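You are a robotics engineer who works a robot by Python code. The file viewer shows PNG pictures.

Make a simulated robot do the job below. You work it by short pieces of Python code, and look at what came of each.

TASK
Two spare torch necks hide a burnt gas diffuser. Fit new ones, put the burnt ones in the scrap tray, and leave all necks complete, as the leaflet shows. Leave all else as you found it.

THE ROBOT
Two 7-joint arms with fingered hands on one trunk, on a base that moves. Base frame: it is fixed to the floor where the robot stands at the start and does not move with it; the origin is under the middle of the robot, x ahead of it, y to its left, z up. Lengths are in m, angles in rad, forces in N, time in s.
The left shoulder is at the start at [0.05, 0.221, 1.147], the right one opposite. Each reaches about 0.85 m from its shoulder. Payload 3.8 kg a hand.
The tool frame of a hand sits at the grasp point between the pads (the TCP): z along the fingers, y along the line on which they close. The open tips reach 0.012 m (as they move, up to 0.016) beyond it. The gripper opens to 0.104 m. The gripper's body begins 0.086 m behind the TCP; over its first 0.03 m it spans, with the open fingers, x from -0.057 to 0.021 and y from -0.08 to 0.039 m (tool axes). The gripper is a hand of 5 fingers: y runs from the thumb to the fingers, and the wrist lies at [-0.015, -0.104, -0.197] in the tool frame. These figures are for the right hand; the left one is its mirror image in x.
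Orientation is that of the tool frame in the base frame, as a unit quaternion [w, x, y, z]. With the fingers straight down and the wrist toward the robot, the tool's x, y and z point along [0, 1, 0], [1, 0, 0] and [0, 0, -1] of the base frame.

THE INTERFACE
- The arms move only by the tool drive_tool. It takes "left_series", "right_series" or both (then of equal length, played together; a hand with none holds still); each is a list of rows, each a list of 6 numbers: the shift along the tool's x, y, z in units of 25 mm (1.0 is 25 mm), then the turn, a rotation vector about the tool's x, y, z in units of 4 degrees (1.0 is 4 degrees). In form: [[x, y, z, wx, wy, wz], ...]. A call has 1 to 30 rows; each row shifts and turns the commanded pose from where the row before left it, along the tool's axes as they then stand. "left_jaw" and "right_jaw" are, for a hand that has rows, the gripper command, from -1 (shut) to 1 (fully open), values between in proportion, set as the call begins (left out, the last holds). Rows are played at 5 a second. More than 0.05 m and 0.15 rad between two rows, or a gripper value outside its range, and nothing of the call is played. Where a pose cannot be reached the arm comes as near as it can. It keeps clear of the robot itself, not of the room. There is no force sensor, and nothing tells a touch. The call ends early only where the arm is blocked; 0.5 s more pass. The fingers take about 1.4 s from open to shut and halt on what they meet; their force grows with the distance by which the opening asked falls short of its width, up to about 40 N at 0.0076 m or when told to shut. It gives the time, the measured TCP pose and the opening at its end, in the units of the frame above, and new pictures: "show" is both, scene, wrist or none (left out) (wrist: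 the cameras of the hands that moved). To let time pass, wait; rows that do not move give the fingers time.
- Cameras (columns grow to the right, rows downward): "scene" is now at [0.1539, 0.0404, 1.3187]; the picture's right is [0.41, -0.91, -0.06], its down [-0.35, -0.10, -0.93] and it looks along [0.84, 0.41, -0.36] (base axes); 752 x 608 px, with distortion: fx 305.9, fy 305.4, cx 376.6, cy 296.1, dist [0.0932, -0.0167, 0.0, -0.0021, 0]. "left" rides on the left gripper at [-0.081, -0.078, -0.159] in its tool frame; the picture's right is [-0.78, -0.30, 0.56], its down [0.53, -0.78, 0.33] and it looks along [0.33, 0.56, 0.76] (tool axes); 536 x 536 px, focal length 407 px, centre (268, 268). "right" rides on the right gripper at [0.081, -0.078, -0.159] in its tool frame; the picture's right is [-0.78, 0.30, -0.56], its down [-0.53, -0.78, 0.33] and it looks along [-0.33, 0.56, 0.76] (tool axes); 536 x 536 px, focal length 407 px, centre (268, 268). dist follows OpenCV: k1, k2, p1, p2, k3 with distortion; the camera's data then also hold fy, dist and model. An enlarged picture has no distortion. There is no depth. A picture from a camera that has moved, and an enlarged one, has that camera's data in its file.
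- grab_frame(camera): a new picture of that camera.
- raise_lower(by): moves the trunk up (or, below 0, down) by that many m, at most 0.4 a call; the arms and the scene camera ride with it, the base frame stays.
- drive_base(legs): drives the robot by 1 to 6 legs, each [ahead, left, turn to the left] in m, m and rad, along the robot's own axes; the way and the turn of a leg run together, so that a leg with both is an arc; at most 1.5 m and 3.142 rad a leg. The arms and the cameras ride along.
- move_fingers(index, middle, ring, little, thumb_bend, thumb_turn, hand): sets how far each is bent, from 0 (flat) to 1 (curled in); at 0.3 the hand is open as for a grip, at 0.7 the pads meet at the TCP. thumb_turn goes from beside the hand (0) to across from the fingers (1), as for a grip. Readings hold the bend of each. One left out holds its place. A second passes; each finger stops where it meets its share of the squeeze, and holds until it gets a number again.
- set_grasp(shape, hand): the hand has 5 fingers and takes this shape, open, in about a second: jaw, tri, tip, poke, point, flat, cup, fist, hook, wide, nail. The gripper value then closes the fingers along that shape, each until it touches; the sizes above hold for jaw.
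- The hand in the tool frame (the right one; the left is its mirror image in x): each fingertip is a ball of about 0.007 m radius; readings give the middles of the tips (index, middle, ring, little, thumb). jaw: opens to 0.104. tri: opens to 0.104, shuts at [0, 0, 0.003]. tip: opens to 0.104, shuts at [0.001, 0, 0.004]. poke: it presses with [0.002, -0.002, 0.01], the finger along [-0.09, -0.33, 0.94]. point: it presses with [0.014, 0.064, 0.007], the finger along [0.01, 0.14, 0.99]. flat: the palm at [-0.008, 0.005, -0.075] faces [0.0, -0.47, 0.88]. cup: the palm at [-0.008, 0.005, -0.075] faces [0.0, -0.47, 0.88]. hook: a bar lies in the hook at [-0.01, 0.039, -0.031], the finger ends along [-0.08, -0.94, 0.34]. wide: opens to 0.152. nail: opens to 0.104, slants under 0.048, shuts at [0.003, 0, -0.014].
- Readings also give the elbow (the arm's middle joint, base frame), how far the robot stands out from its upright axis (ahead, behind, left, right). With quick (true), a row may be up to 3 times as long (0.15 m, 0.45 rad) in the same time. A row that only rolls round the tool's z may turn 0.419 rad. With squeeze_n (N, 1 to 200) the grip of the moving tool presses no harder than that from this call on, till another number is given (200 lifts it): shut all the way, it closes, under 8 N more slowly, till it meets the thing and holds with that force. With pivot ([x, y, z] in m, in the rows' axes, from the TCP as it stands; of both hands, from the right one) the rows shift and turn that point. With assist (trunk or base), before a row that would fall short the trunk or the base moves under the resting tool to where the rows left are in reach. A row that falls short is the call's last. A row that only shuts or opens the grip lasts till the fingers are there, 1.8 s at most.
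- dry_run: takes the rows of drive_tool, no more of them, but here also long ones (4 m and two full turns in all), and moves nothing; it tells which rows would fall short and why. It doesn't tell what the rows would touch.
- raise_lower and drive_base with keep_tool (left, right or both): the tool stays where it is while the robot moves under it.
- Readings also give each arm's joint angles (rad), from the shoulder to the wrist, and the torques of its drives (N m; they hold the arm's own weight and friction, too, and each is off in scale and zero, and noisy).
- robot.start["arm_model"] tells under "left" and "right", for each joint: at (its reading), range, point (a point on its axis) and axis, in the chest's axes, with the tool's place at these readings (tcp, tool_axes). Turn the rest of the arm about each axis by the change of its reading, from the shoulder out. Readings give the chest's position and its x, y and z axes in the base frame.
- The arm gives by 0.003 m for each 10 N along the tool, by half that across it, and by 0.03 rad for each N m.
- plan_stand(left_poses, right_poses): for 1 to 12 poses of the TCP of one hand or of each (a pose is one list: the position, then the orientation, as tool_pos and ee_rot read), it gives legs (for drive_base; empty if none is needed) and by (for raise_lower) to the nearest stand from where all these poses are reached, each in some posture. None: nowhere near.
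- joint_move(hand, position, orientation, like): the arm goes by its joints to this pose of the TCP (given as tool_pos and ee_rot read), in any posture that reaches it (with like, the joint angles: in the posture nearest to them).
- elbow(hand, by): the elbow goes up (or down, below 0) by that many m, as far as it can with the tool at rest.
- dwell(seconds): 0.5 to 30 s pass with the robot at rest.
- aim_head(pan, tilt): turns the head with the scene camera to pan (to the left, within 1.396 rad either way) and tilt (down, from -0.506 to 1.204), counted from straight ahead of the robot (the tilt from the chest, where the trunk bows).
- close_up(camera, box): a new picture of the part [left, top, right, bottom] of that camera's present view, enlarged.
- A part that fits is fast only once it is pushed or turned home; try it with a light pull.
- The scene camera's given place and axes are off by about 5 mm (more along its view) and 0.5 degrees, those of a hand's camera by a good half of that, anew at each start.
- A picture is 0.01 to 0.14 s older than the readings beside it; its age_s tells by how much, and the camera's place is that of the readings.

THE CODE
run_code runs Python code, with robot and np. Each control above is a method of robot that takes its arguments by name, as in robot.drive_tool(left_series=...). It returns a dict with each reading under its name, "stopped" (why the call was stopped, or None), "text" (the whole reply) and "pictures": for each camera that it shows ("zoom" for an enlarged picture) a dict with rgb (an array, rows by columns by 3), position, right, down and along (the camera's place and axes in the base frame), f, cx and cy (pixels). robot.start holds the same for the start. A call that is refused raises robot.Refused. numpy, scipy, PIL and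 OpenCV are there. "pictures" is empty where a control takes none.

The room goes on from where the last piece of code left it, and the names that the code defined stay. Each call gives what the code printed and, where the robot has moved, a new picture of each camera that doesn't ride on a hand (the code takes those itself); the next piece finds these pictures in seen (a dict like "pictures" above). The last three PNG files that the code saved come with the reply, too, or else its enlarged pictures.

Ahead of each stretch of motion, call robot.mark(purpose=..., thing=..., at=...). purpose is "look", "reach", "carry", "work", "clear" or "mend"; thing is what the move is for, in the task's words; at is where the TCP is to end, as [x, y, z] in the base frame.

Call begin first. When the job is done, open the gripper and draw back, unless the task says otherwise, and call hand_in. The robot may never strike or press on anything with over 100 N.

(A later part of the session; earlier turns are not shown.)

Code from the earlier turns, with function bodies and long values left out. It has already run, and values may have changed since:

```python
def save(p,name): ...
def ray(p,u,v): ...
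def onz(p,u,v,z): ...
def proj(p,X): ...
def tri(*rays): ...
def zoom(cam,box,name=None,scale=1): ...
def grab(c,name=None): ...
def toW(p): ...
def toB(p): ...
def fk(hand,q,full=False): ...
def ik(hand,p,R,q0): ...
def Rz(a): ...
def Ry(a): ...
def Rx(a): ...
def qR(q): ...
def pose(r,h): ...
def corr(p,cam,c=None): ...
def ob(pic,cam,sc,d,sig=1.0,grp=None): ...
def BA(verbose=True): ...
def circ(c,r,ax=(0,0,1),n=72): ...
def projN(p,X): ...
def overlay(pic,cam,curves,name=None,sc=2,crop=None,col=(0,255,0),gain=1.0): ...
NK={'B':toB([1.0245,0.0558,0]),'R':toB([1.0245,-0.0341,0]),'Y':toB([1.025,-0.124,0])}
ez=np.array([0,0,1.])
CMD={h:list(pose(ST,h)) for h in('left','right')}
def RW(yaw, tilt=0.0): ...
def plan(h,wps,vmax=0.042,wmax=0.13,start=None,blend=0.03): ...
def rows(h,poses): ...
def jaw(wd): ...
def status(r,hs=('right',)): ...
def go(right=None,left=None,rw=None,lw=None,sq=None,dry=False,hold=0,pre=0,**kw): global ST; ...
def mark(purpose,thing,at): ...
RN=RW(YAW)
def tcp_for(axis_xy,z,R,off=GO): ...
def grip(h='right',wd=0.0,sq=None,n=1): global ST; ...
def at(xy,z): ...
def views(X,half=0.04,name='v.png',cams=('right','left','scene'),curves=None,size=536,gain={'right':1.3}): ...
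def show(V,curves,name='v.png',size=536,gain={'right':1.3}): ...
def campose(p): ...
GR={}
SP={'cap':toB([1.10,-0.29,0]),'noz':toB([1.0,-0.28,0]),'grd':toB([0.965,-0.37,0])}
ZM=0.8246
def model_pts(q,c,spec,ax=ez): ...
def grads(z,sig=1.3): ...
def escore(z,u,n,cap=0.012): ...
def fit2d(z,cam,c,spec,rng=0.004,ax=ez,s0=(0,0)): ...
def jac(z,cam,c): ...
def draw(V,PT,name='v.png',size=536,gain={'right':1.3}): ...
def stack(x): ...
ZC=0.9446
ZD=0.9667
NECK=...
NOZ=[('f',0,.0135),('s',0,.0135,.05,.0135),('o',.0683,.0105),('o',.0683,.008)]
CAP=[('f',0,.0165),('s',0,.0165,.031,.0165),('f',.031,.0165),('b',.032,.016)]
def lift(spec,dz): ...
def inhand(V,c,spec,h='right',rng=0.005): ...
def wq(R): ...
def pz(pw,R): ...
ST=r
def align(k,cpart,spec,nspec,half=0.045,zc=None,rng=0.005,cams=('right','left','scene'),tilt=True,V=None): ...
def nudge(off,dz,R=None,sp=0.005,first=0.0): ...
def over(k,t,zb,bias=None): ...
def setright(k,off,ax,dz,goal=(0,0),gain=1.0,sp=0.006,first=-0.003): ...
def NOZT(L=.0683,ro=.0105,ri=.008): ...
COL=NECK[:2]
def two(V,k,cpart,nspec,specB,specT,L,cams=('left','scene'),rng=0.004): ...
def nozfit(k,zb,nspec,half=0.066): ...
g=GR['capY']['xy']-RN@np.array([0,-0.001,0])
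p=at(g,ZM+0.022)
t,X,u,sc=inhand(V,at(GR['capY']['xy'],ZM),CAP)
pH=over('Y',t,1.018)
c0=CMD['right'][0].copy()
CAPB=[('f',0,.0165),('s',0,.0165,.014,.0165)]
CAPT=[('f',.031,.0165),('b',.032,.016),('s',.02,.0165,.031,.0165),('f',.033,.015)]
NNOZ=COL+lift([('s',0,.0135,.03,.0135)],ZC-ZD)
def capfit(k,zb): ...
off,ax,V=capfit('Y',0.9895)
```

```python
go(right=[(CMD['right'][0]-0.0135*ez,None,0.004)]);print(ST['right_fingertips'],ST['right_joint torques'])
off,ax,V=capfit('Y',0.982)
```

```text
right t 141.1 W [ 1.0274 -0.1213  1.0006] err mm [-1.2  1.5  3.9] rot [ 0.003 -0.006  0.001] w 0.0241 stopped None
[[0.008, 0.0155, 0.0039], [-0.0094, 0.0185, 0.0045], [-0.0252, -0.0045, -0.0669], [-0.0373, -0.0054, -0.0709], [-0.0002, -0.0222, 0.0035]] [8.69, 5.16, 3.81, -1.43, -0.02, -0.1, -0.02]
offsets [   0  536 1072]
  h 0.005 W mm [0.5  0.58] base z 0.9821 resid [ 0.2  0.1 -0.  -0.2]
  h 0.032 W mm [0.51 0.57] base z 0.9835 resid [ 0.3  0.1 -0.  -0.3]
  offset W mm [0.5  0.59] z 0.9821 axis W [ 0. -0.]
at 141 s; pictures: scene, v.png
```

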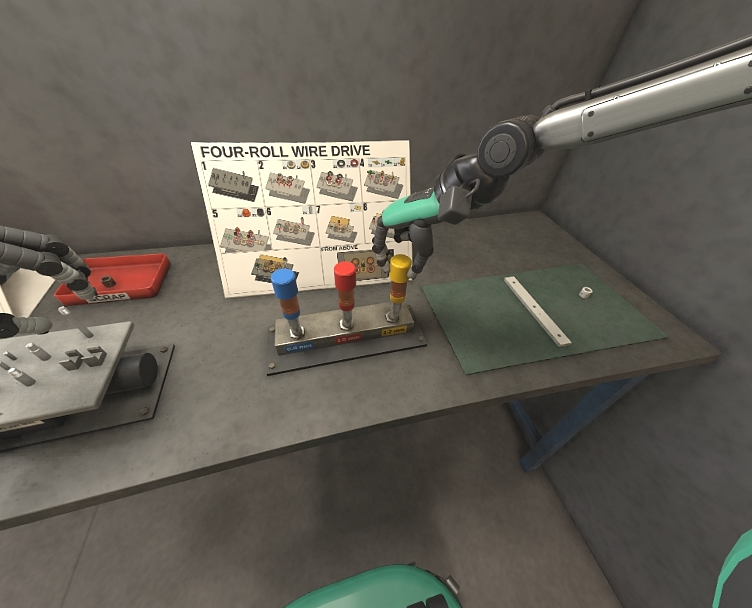

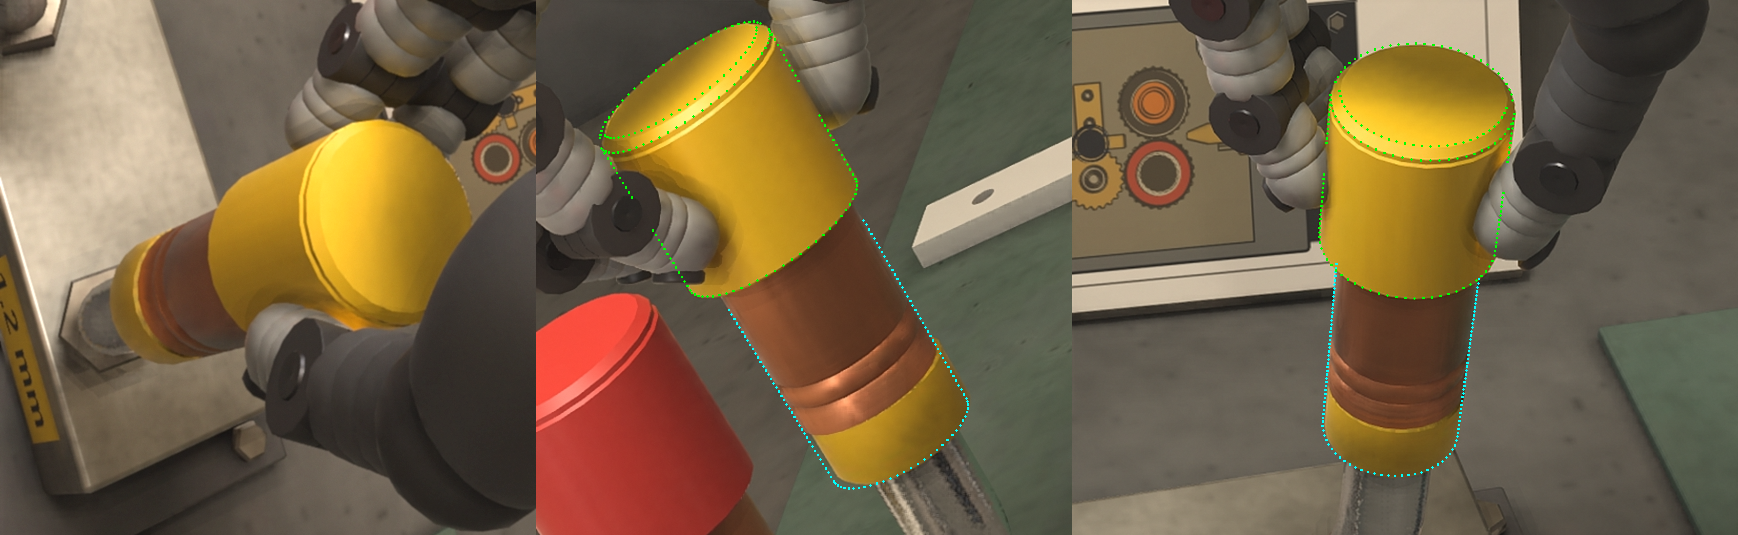

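```python
for k in 'RB':
    Vk=views(at(NK[k],0.975),0.05,cams=('left','scene'));print(k);two(Vk,k,at(NK[k],0.9817),NNOZ,CAPB,CAPT,.032)
print('Y as found');two(GR['capY']['V'],'Y',at(NK['Y'],0.9817),NNOZ,CAPB,CAPT,.032)
Zs=zoom('scene',[265,240,425,350],'w.png',1.6)
```

```text
offsets [  0 536]
R
  h 0.005 W mm [0.04 0.02] base z 0.9815 resid [ 0.3  0.1 -0.  -0.3]
  h 0.032 W mm [-0.03 -0.02] base z 0.983 resid [ 0.4  0.1 -0.1 -0.4]
  offset W mm [0.05 0.03] z 0.9815 axis W [-0.002 -0.001]
offsets [  0 536]
B
  h 0.005 W mm [-0.01 -0.08] base z 0.9813 resid [ 0.3  0.1 -0.  -0.3]
  h 0.032 W mm [-0.06 -0.11] base z 0.9827 resid [ 0.5  0.2 -0.1 -0.5]
  offset W mm [-0.   -0.08] z 0.9813 axis W [-0.002 -0.001]
Y as found
  h 0.005 W mm [ 1.17 -1.46] base z 0.9776 resid [-1.  -0.3  0.2  0.9]
  h 0.032 W mm [ 1.04 -1.46] base z 0.9793 resid [-0.9 -0.2  0.2  0.8]
  offset W mm [ 1.2  -1.46] z 0.9776 axis W [-0.005 -0.   ]
at 141 s; pictures: v.png, w.png
```

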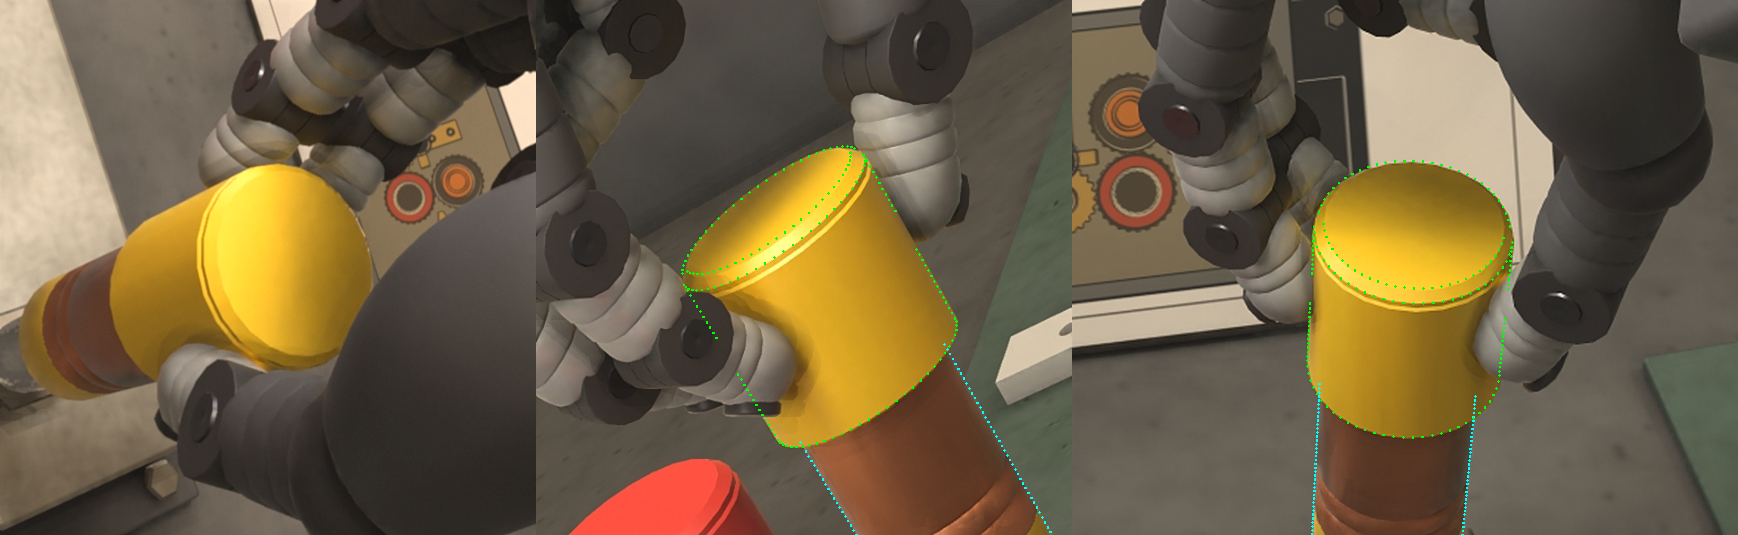

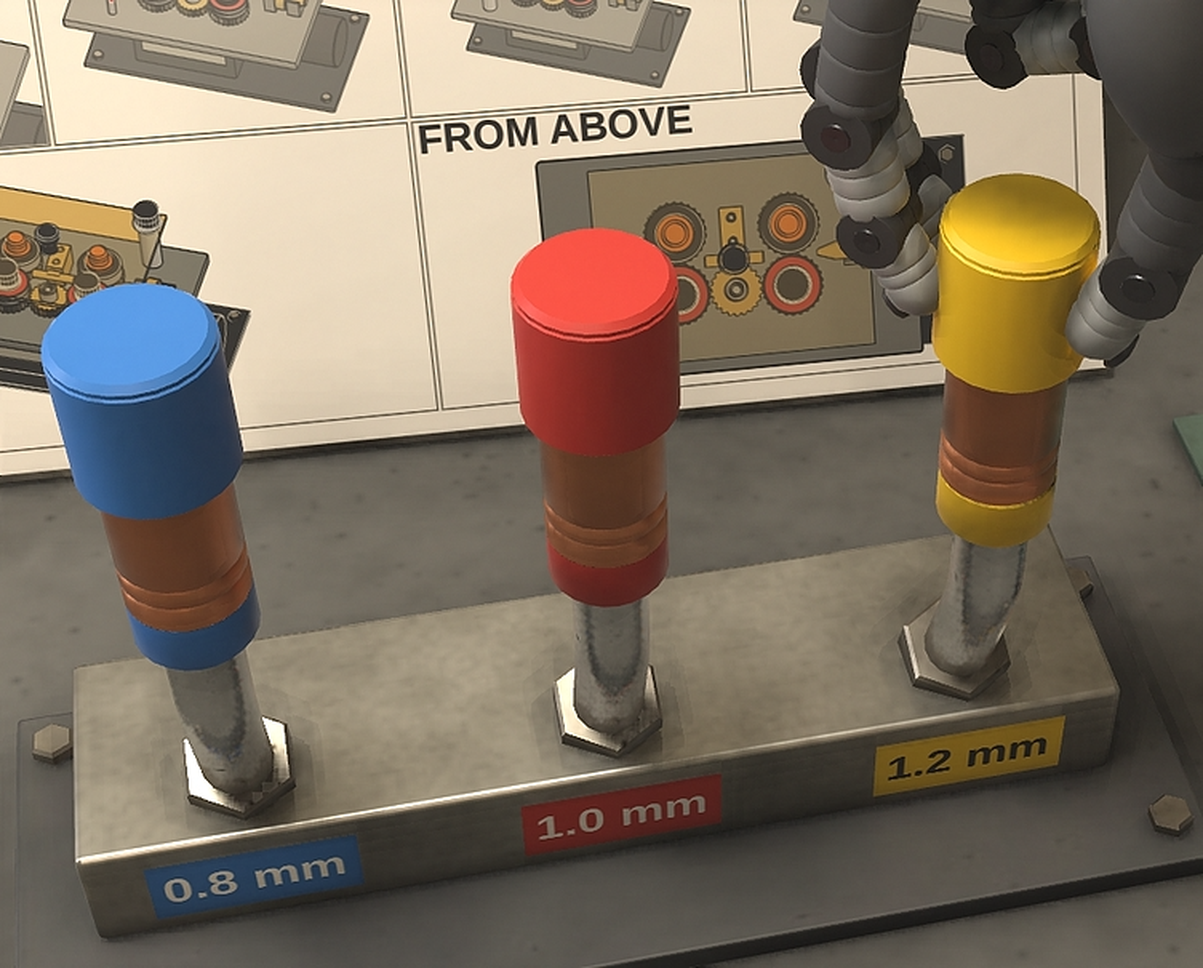

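```python
go(right=[(CMD['right'][0]-0.002*ez-off*[1,1,0]*0.7,None,0.002)]);print(ST['right_fingertips'],ST['right_joint torques'])
off,ax,V=capfit('Y',0.982)
two(V,'Y',at(NK['Y'],0.9817),COL,CAPB,CAPT,.032)
```

```text
right t 141.8 W [ 1.0277 -0.1215  1.0001] err mm [-0.5  1.7  5.4] rot [ 0.001 -0.005 -0.001] w 0.024 stopped None
[[0.0091, 0.0161, 0.0045], [-0.0078, 0.0178, 0.0042], [-0.0252, -0.0045, -0.0669], [-0.0373, -0.0054, -0.0709], [0.0005, -0.0232, 0.0036]] [7.2, 4.35, 2.54, -0.78, -0.13, -0.33, -0.06]
offsets [   0  536 1072]
  h 0.005 W mm [0.54 0.39] base z 0.9821 resid [ 0.2  0.1 -0.  -0.2]
  h 0.032 W mm [0.28 0.49] base z 0.9835 resid [ 0.4  0.2 -0.1 -0.4]
  offset W mm [0.58 0.38] z 0.9821 axis W [-0.009  0.003]
  h 0.005 W mm [1.35 0.28] base z 0.9815 resid [ 0.3  0.1 -0.  -0.3]
  h 0.032 W mm [1.13 0.36] base z 0.9829 resid [ 0.6  0.2 -0.1 -0.6]
  offset W mm [1.39 0.27] z 0.9815 axis W [-0.008  0.003]
at 142 s; pictures: scene, v.png
```

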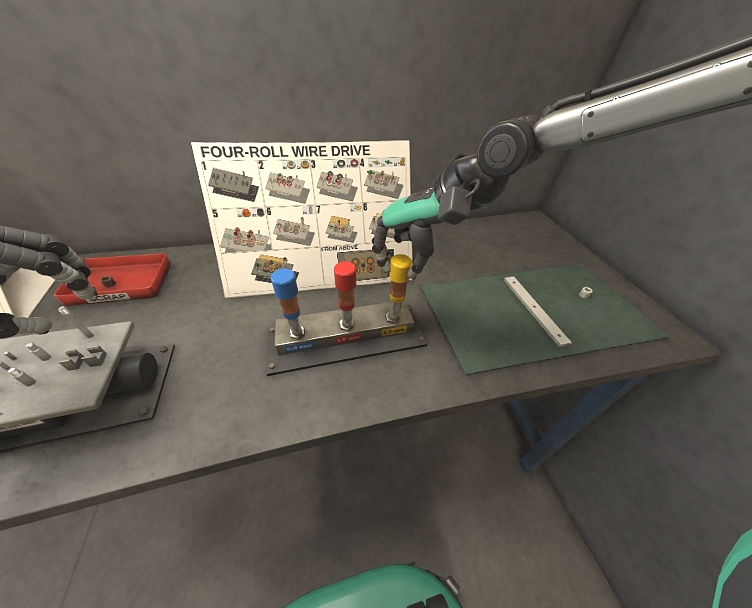

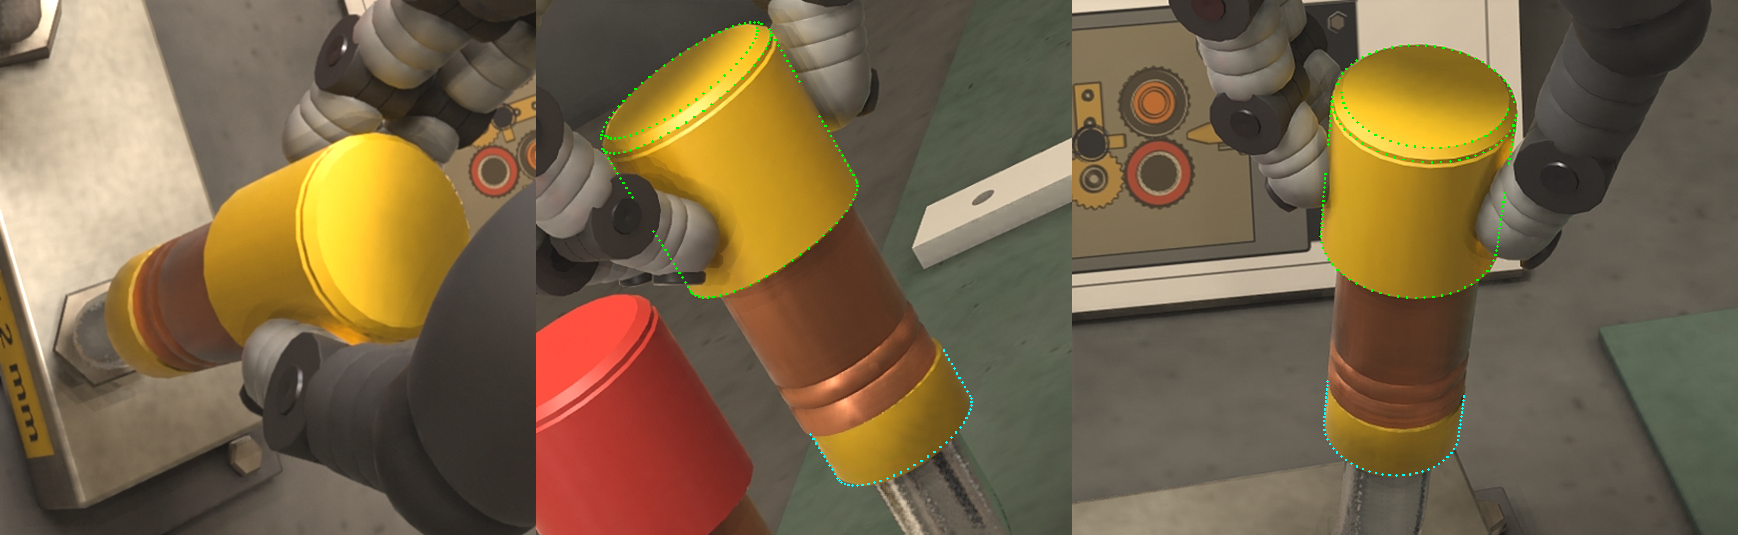

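```python
c0=CMD['right'][0].copy();mark('work','light pull on the yellow cap',c0+0.008*ez)
go(right=[(c0+0.0082*ez+toB([-0.0006,-0.0003,0]),None,0.003)]);print(ST['right_fingertips'],ST['right_joint torques'])
V=views(at(NK['Y'],0.975),0.05)
off,ax=two(V,'Y',at(NK['Y'],0.9825),COL,CAPB,CAPT,.032)
```

```text
right t 143.2 W [ 1.0269 -0.1239  1.0013] err mm [-0.8 -0.3 -1.6] rot [ 0.002 -0.001  0.001] w 0.022 stopped None
[[0.0087, 0.018, 0.0038], [-0.0088, 0.0188, 0.0032], [-0.0252, -0.0045, -0.0669], [-0.0373, -0.0054, -0.0709], [0.0013, -0.0224, 0.0033]] [12.3, 4.62, 6.02, -2.74, 0.07, 0.54, 0.05]
offsets [   0  536 1072]
  h 0.005 W mm [ 0.15 -0.38] base z 0.9824 resid [ 0.3  0.1 -0.  -0.3]
  h 0.032 W mm [ 0.33 -0.56] base z 0.9837 resid [ 0.5  0.2 -0.1 -0.5]
  offset W mm [ 0.11 -0.35] z 0.9824 axis W [ 0.007 -0.006]
at 143 s; pictures: scene, v.png
```

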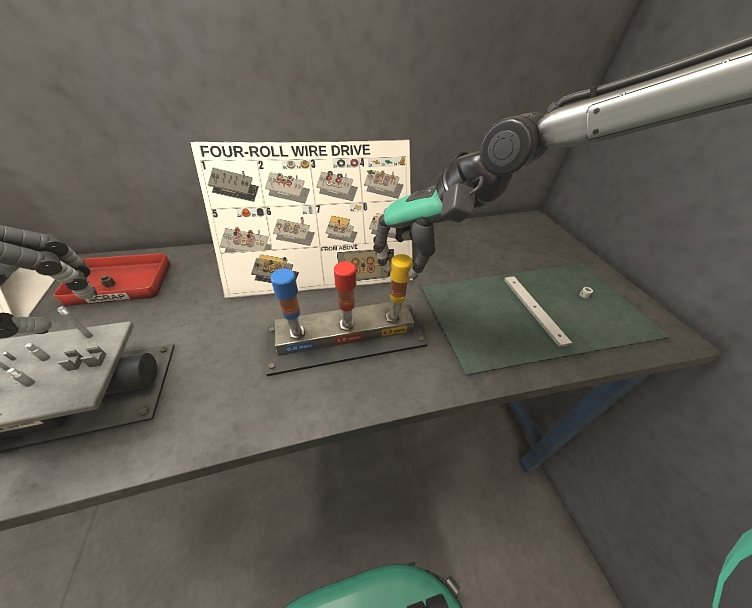

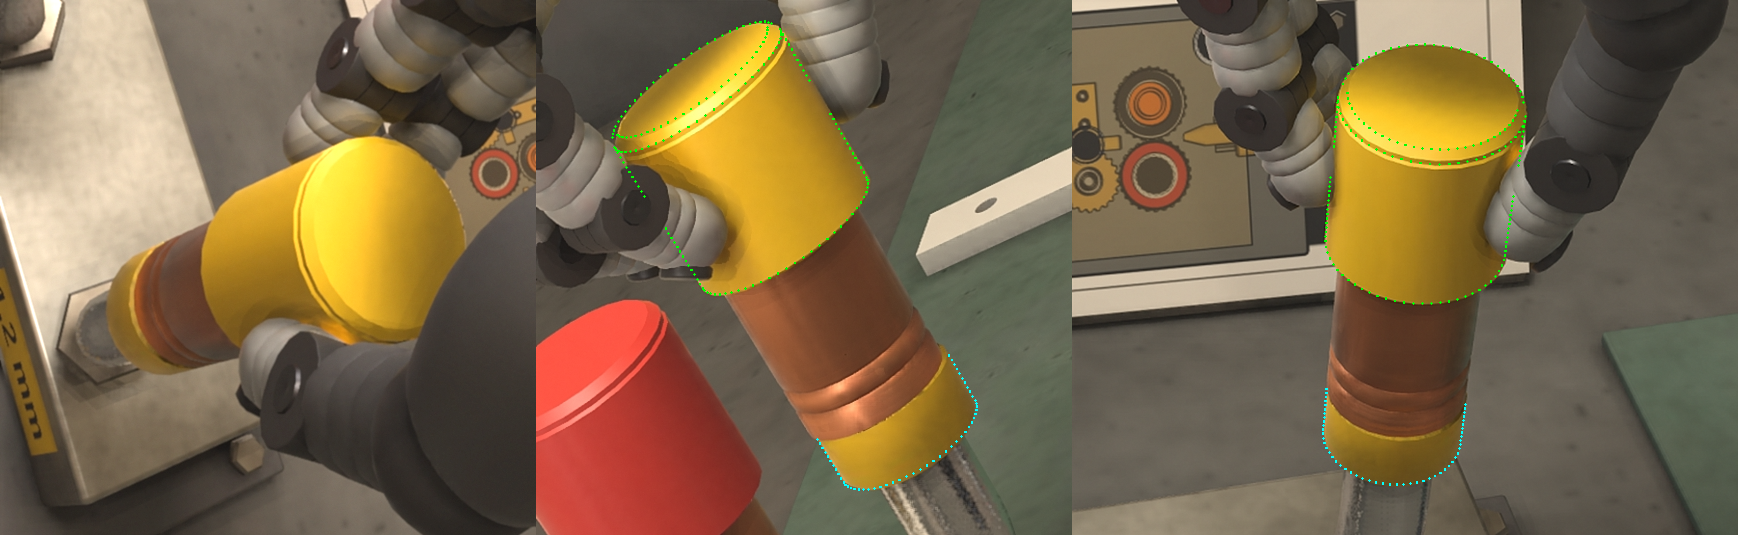

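```python
c0=CMD['right'][0].copy()
go(right=[(c0-0.0022*ez,None,0.002)])
mark('clear','yellow cap',at(NK['Y'],1.045))
grip(wd=0.052)
V=views(at(NK['Y'],0.975),0.05,name='w.png');two(V,'Y',at(NK['Y'],0.9817),COL,CAPB,CAPT,.032)
g=NK['R']-RN@np.array([0.0005,-0.001,0]);p=at(g,1.004)
mark('reach','red cap',p)
go(right=[(at(c0,1.047),RN,0.02),(at(g,1.047),RN,0.03),(p,RN,0.016)])
V=views(at(NK['R'],0.98),0.05)
t,X,u,sc=inhand(V,at(NK['R'],0.9815),CAP);print('cap in tool',t,toW(X),sc)
draw(V,{'right':[(u,(0,255,0))]});print(ST['right_joint torques'])
```

```text
right t 144.3 W [ 1.0269 -0.1223  1.0007] err mm [-0.8  1.2  0. ] rot [ 0.002 -0.004  0.001] w 0.0229 stopped None
right t 145.9 W [ 1.0267 -0.1233  0.9999] err mm [-1.   0.3 -0.8] rot [ 0.002 -0.001  0.001] w 0.052 stopped None
 tips [0.0093, 0.0329, 0.0041] [-0.0092, 0.0331, 0.0036] [-0.0006, -0.0337, 0.0031]
offsets [   0  536 1072]
  h 0.005 W mm [ 0.37 -0.66] base z 0.9815 resid [ 0.3  0.1 -0.  -0.3]
  h 0.032 W mm [ 0.13 -0.55] base z 0.983 resid [ 0.4  0.2 -0.1 -0.4]
  offset W mm [ 0.41 -0.69] z 0.9815 axis W [-0.008  0.004]
right t 148.3 W [ 1.0264 -0.0319  1.0036] err mm [-1.2  1.4 -0.4] rot [0.001 0.002 0.001] w 0.052 stopped None
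offsets [   0  536 1072]
cap in tool [ 0.0005 -0.0013  0.023 ] [ 1.026  -0.0347  0.9815] 1.2436409931752135
[13.64, 2.02, 7.16, -2.73, -0.15, 0.78, 0.04]
at 148 s; pictures: scene, w.png, v.png
```

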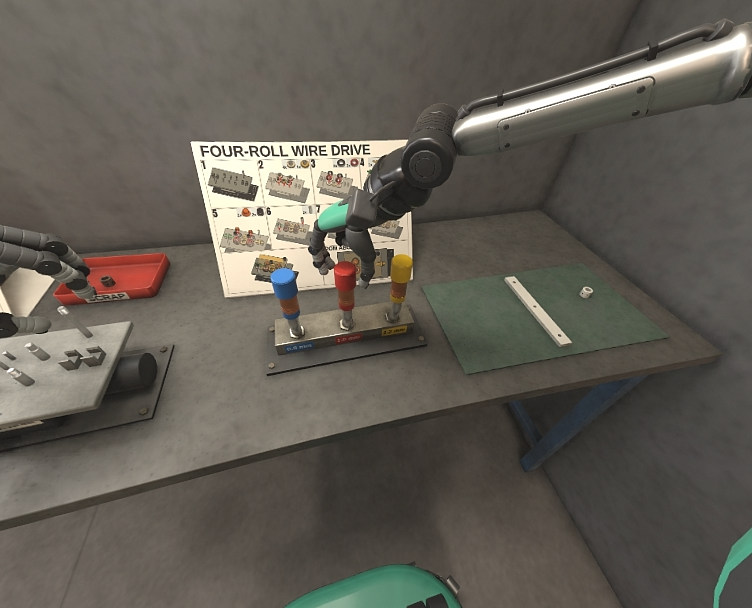

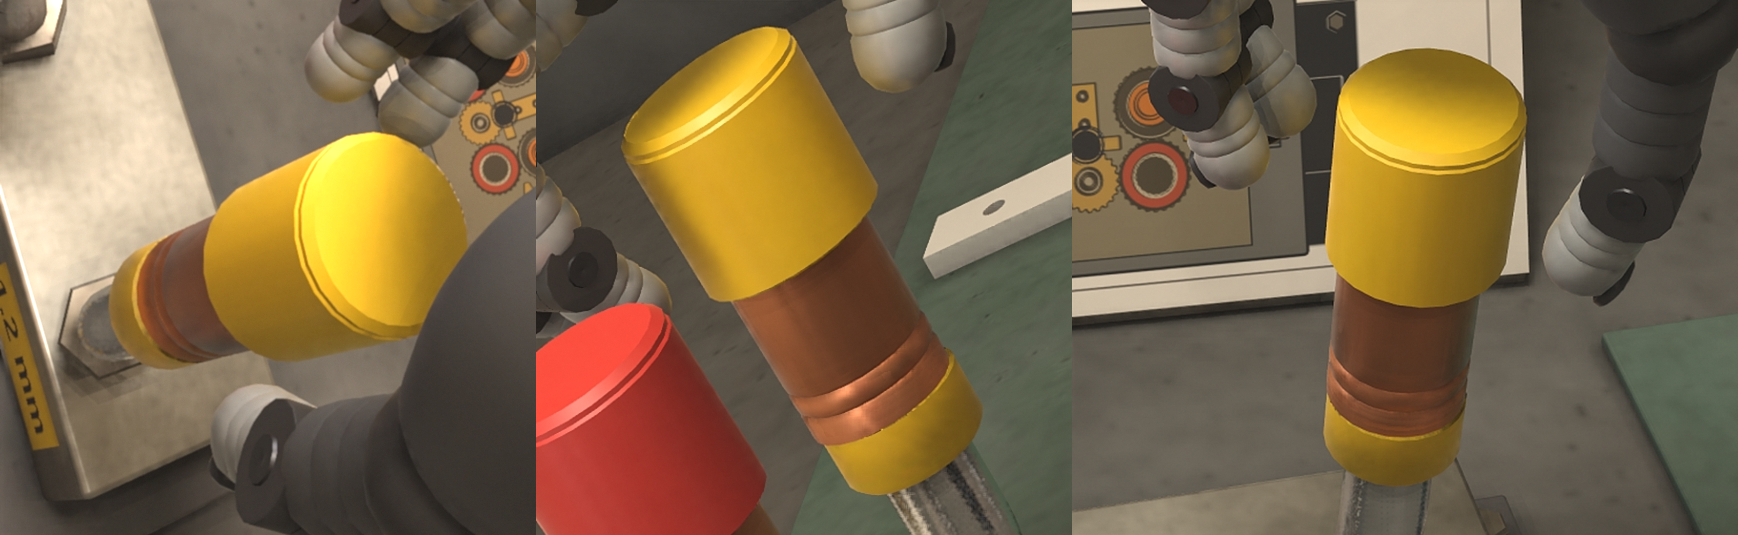

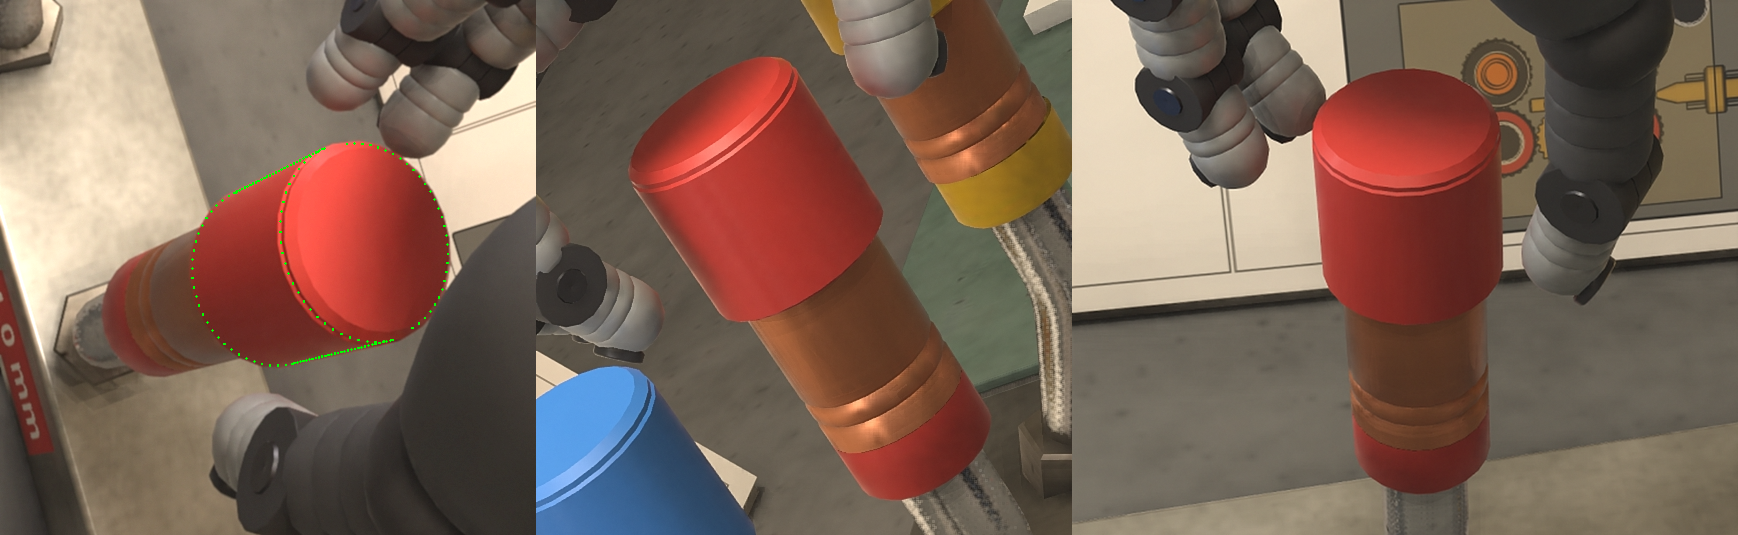

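```python
grip(sq=18);print(ST['right_joint torques'])
V=views(at(NK['R'],0.975),0.05,cams=('left','scene'));two(V,'R',at(NK['R'],0.9817),COL,CAPB,CAPT,.032)
c0=CMD['right'][0].copy();mark('work','red cap',at(c0,1.05))
go(right=[(c0+0.003*ez,None,0.003)]);print(ST['right_joint torques'])
V=views(at(NK['R'],0.975),0.05);two(V,'R',at(NK['R'],0.983),COL,CAPB,CAPT,.032)
```

```text
right t 149.8 W [ 1.0266 -0.0319  1.0038] err mm [-1.   1.4 -0.2] rot [0.001 0.002 0.001] w 0.0248 stopped None
 tips [0.0089, 0.0192, 0.0042] [-0.0089, 0.019, 0.0042] [-0.0007, -0.0224, 0.0019]
[13.09, 1.61, 7.3, -2.71, -0.11, 0.71, 0.03]
offsets [  0 536]
  h 0.005 W mm [-0.02 -0.18] base z 0.9818 resid [ 0.3  0.1 -0.  -0.3]
  h 0.032 W mm [0.01 0.07] base z 0.9832 resid [ 0.4  0.2 -0.1 -0.4]
  offset W mm [-0.02 -0.23] z 0.9818 axis W [0.001 0.009]
right t 150.7 W [ 1.0265 -0.0331  1.0074] err mm [-1.2  0.3  0.4] rot [0.001 0.002 0.001] w 0.0229 stopped None
[13.35, 1.27, 7.33, -3.15, -0.14, 0.68, -0.02]
offsets [   0  536 1072]
  h 0.005 W mm [ 0.49 -0.23] base z 0.9845 resid [ 0.3  0.1 -0.  -0.3]
  h 0.032 W mm [0.16 0.23] base z 0.986 resid [ 0.2  0.1 -0.  -0.2]
  offset W mm [ 0.55 -0.32] z 0.9845 axis W [-0.012  0.016]
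at 151 s; pictures: scene, v.png
```

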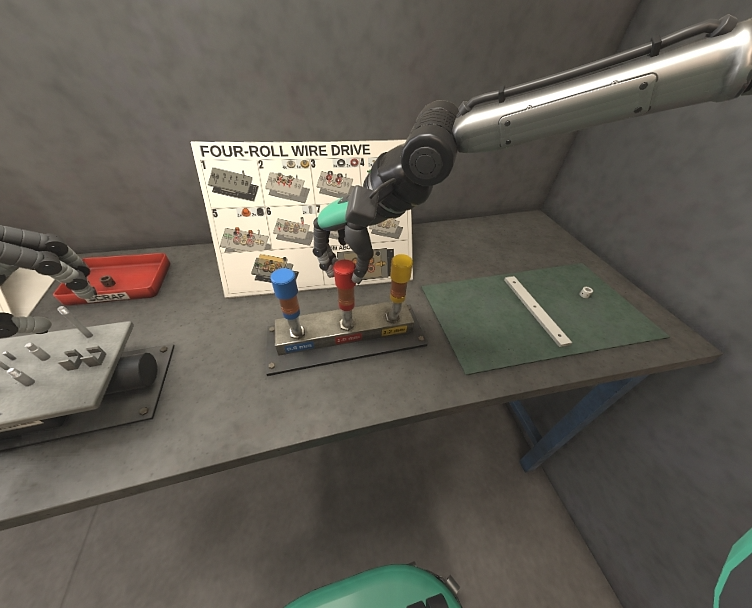

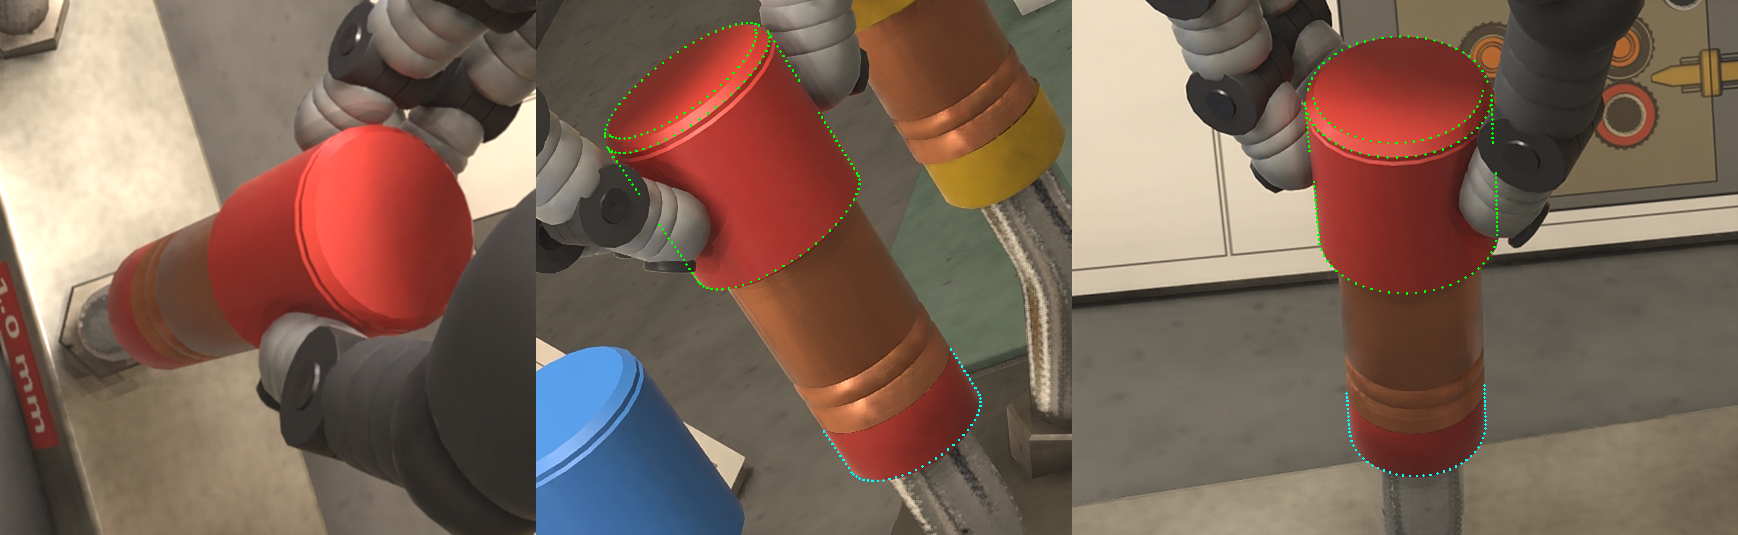

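```python
zc=ZM+0.0222;p=at(SP['cap'],zc);mark('carry','red cap',p);c0=CMD['right'][0].copy()
go(right=[(at(c0,1.04),RN,0.012),(at(c0,1.06),RN,0.02),(at(0.3*c0+0.7*SP['cap'],1.055),RN,0.04),(at(SP['cap'],0.96),RN),(at(SP['cap'],zc+0.02),RN,0.035),(p,RN,0.007)])
print(ST['right_fingertips'],ST['right_joint torques'])
V=views(at(SP['cap'],ZM+0.015),0.05,cams=('right','scene'))
```

```text
right t 154.8 W [ 1.0977 -0.289   0.8476] err mm [-2.3  1.   0.8] rot [-0.002  0.001  0.003] w 0.0224 stopped None
[[0.0085, 0.0178, 0.0046], [-0.0092, 0.018, 0.0026], [-0.025, -0.0048, -0.0653], [-0.0363, -0.006, -0.0699], [0.0002, -0.021, 0.0035]] [14.58, 3.07, 6.45, -2.68, 0.37, 0.39, -0.02]
offsets [  0 536]
at 155 s; pictures: scene, v.png
```

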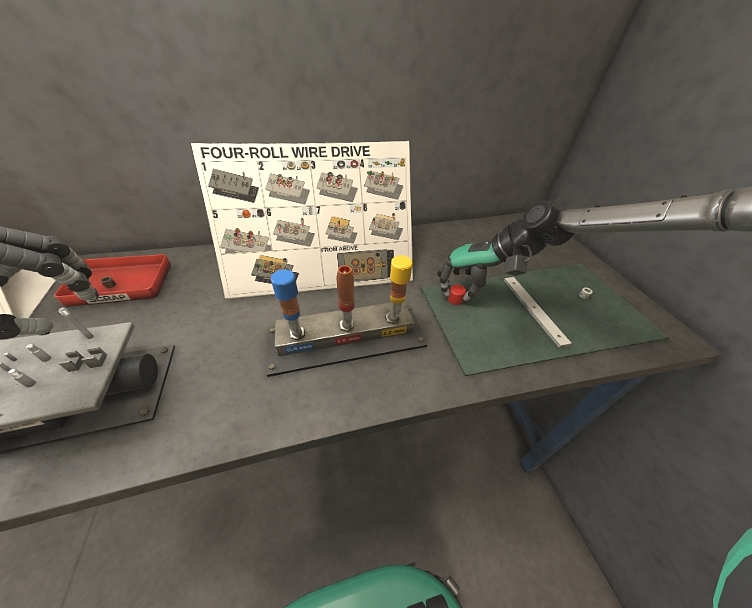

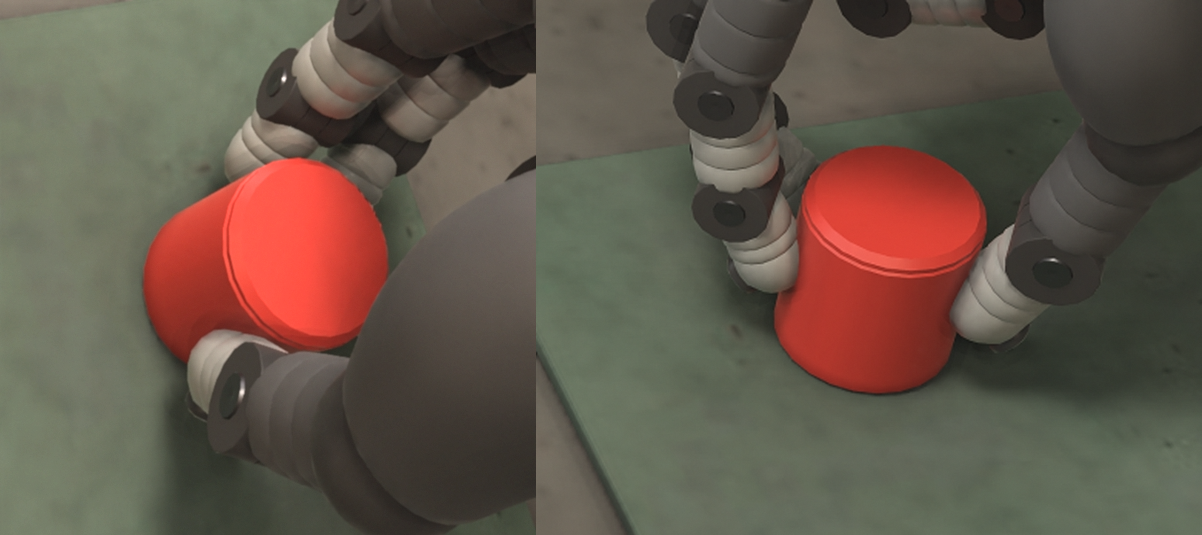

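```python
mark('clear','red cap',at(SP['cap'],0.9))
grip(wd=0.05)
V=views(at(SP['cap'],ZM+0.015),0.05,cams=('right',),name='w.png')
t,X,u,sc=inhand(V,at(SP['cap'],ZM),CAP);print('cap in tool',t,toW(X),sc);GR['capR']=dict(xy=X*[1,1,0])
g=NK['R']-RN@np.array([0.0008,-0.001,0]);p=at(g,0.988);mark('reach','nozzle of the red neck',p)
go(right=[(at(SP['cap'],0.90),RN,0.03),(at(0.85*SP['cap']+0.15*g,1.05),RN),(at(g,1.06),RN),(at(g,1.025),RN,0.025),(p,RN,0.018)])
V=views(at(NK['R'],0.98),0.05)
t,X,u,sc=inhand(V,at(NK['R'],ZC),NOZ);print('nozzle in tool',t,toW(X),sc)
draw(V,{'right':[(u,(0,255,0))]});print(ST['right_joint torques'])
```

```text
right t 156.3 W [ 1.0977 -0.2892  0.8476] err mm [-2.3  0.8  0.8] rot [-0.002  0.001 -0.001] w 0.0504 stopped None
 tips [0.0085, 0.0317, 0.0038] [-0.0089, 0.0318, 0.0037] [0.0, -0.0338, 0.0037]
offsets [0]
cap in tool [ 0.0001 -0.0004  0.0238] [ 1.0982 -0.2895  0.8246] 1.2030582082860928
right t 159.9 W [ 1.0246 -0.0335  0.9861] err mm [-3.3 -0.  -1.9] rot [-0.002  0.001 -0.001] w 0.0503 stopped None
offsets [   0  536 1072]
nozzle in tool [-0.0008 -0.0001  0.044 ] [ 1.0262 -0.0336  0.9446] 1.3126794403146542
[13.15, 2.1, 7.0, -2.62, -0.17, 0.77, 0.05]
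at 160 s; pictures: scene, w.png, v.png
```

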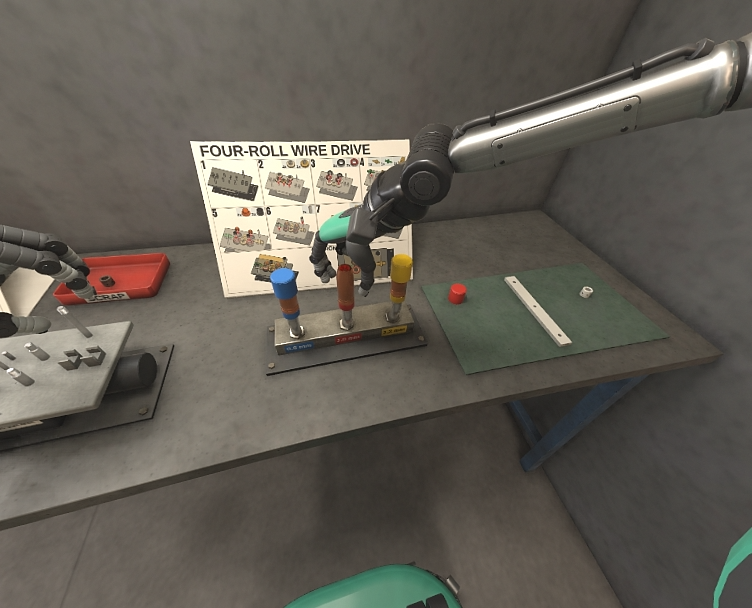

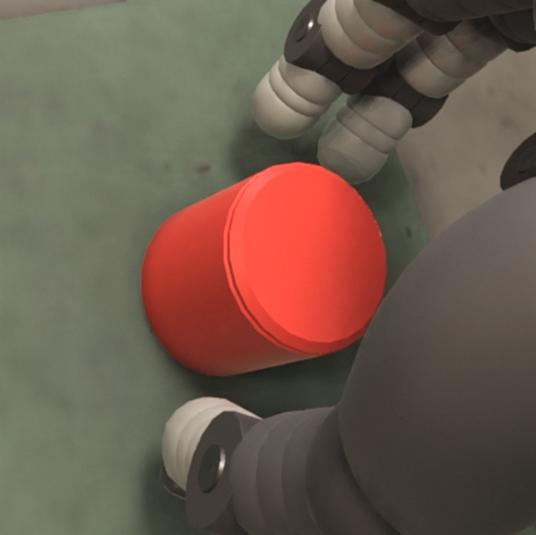

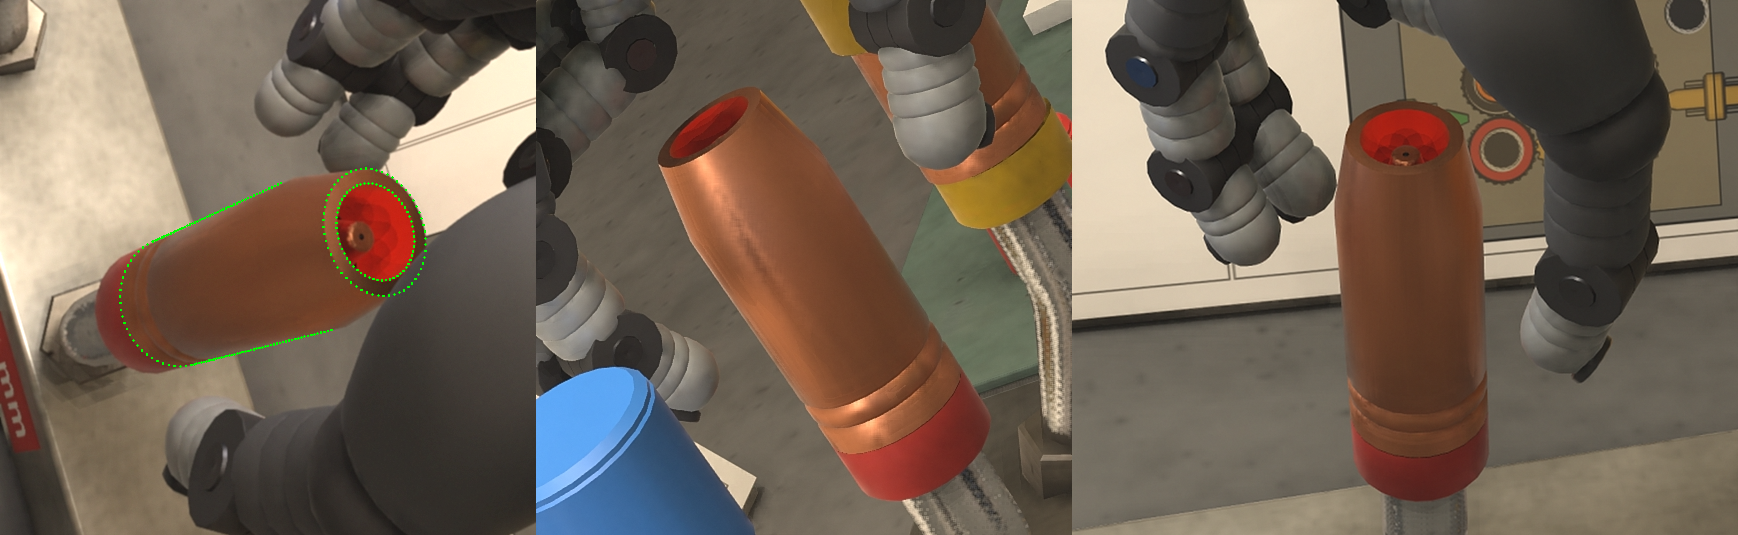

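```python
go(right=[(CMD['right'][0]+RN@np.array([t[0]-0.0018,t[1]+0.0008,0]),RN,0.003)],rw=0.0,sq=24,hold=4)
print(ST['right_fingertips'],ST['right_joint torques'])
off0,ax0,V=nozfit('R',0.9455,COL)
```

```text
right t 162.6 W [ 1.0274 -0.0354  0.9867] err mm [-2.9 -0.6 -1.3] rot [-0.002  0.001  0.005] w 0.0164 stopped None
[[0.0083, 0.0179, 0.0038], [-0.0101, 0.0147, 0.0035], [-0.0258, -0.0061, -0.0636], [-0.0372, -0.0065, -0.0689], [0.0015, -0.017, 0.0029]] [13.49, 0.81, 7.16, -4.47, -0.51, 0.84, -0.04]
offsets [   0  536 1072]
  h 0.005 W mm [ 0.15 -0.03] base z 0.9456 resid [ 0.2  0.1 -0.  -0.2]
  h 0.0683 W mm [ 1.58 -0.17] base z 0.945 resid [ 0.3  0.1 -0.  -0.3]
  offset W mm [ 0.04 -0.02] z 0.9456 axis W [ 0.023 -0.002]
at 163 s; pictures: scene, v.png
```

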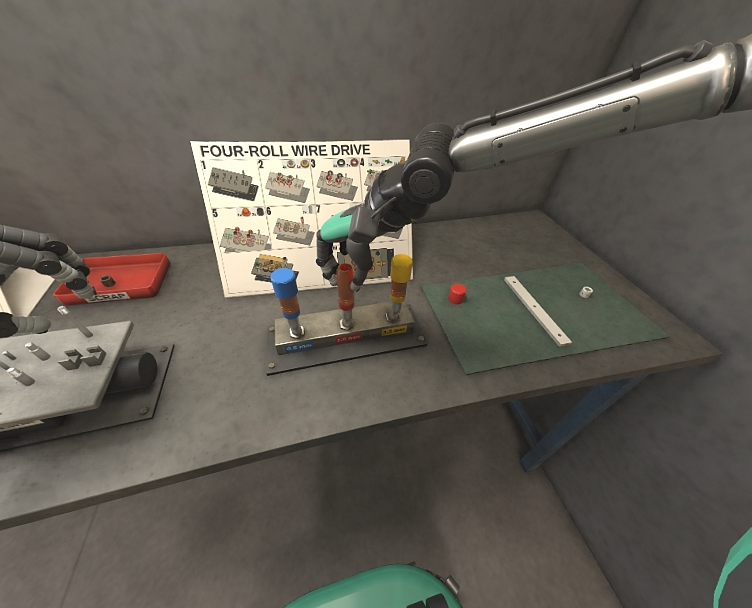

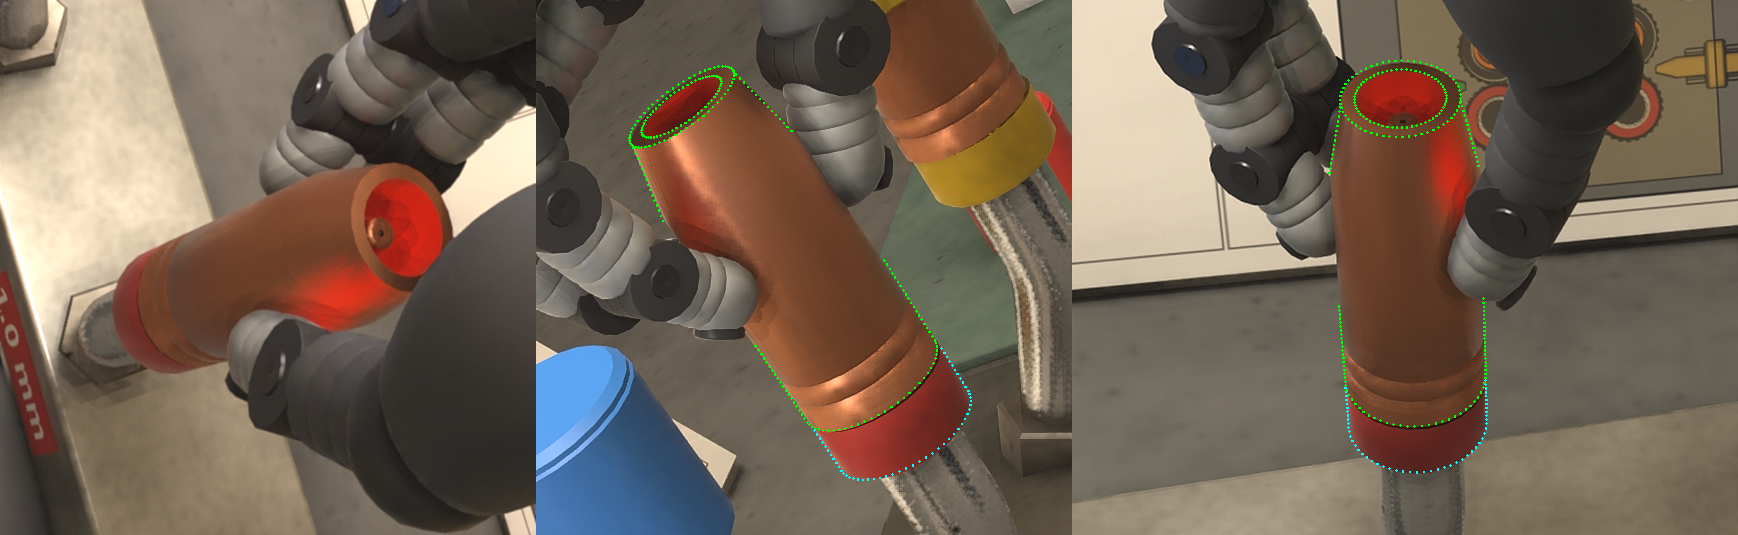

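```python
c0=CMD['right'][0].copy();c1=c0+toB([-0.0016,0.0003,0]);mark('work','nozzle of the red neck',c1+0.039*ez)
go(right=[(c1+0.001*ez,None,0.002),(c1+0.011*ez,None,0.004),(c1+0.039*ez,None,0.009)])
print(ST['right_fingertips'],ST['right_joint torques'])
off,ax,V=nozfit('R',0.984,NECK)
Vd=views(at(NK['R'],0.972),0.025,name='w.png')
```

```text
right t 164.5 W [ 1.0274 -0.0348  1.0264] err mm [-1.3 -0.2 -0.6] rot [ 0.001  0.002 -0.001] w 0.0165 stopped None
[[0.0089, 0.0168, 0.0042], [-0.0101, 0.0147, 0.0035], [-0.0247, -0.0039, -0.0664], [-0.0364, -0.0061, -0.0705], [0.0, -0.0164, 0.003]] [13.42, 2.25, 7.67, -3.44, -0.06, 0.7, 0.06]
offsets [   0  536 1072]
  h 0.005 W mm [1.31 0.54] base z 0.9851 resid [ 0.2  0.1 -0.  -0.2]
  h 0.0683 W mm [2.87 0.78] base z 0.9844 resid [ 0.2  0.1 -0.  -0.2]
  offset W mm [1.19 0.53] z 0.9851 axis W [0.025 0.004]
offsets [   0  536 1072]
at 165 s; pictures: scene, v.png, w.png
```

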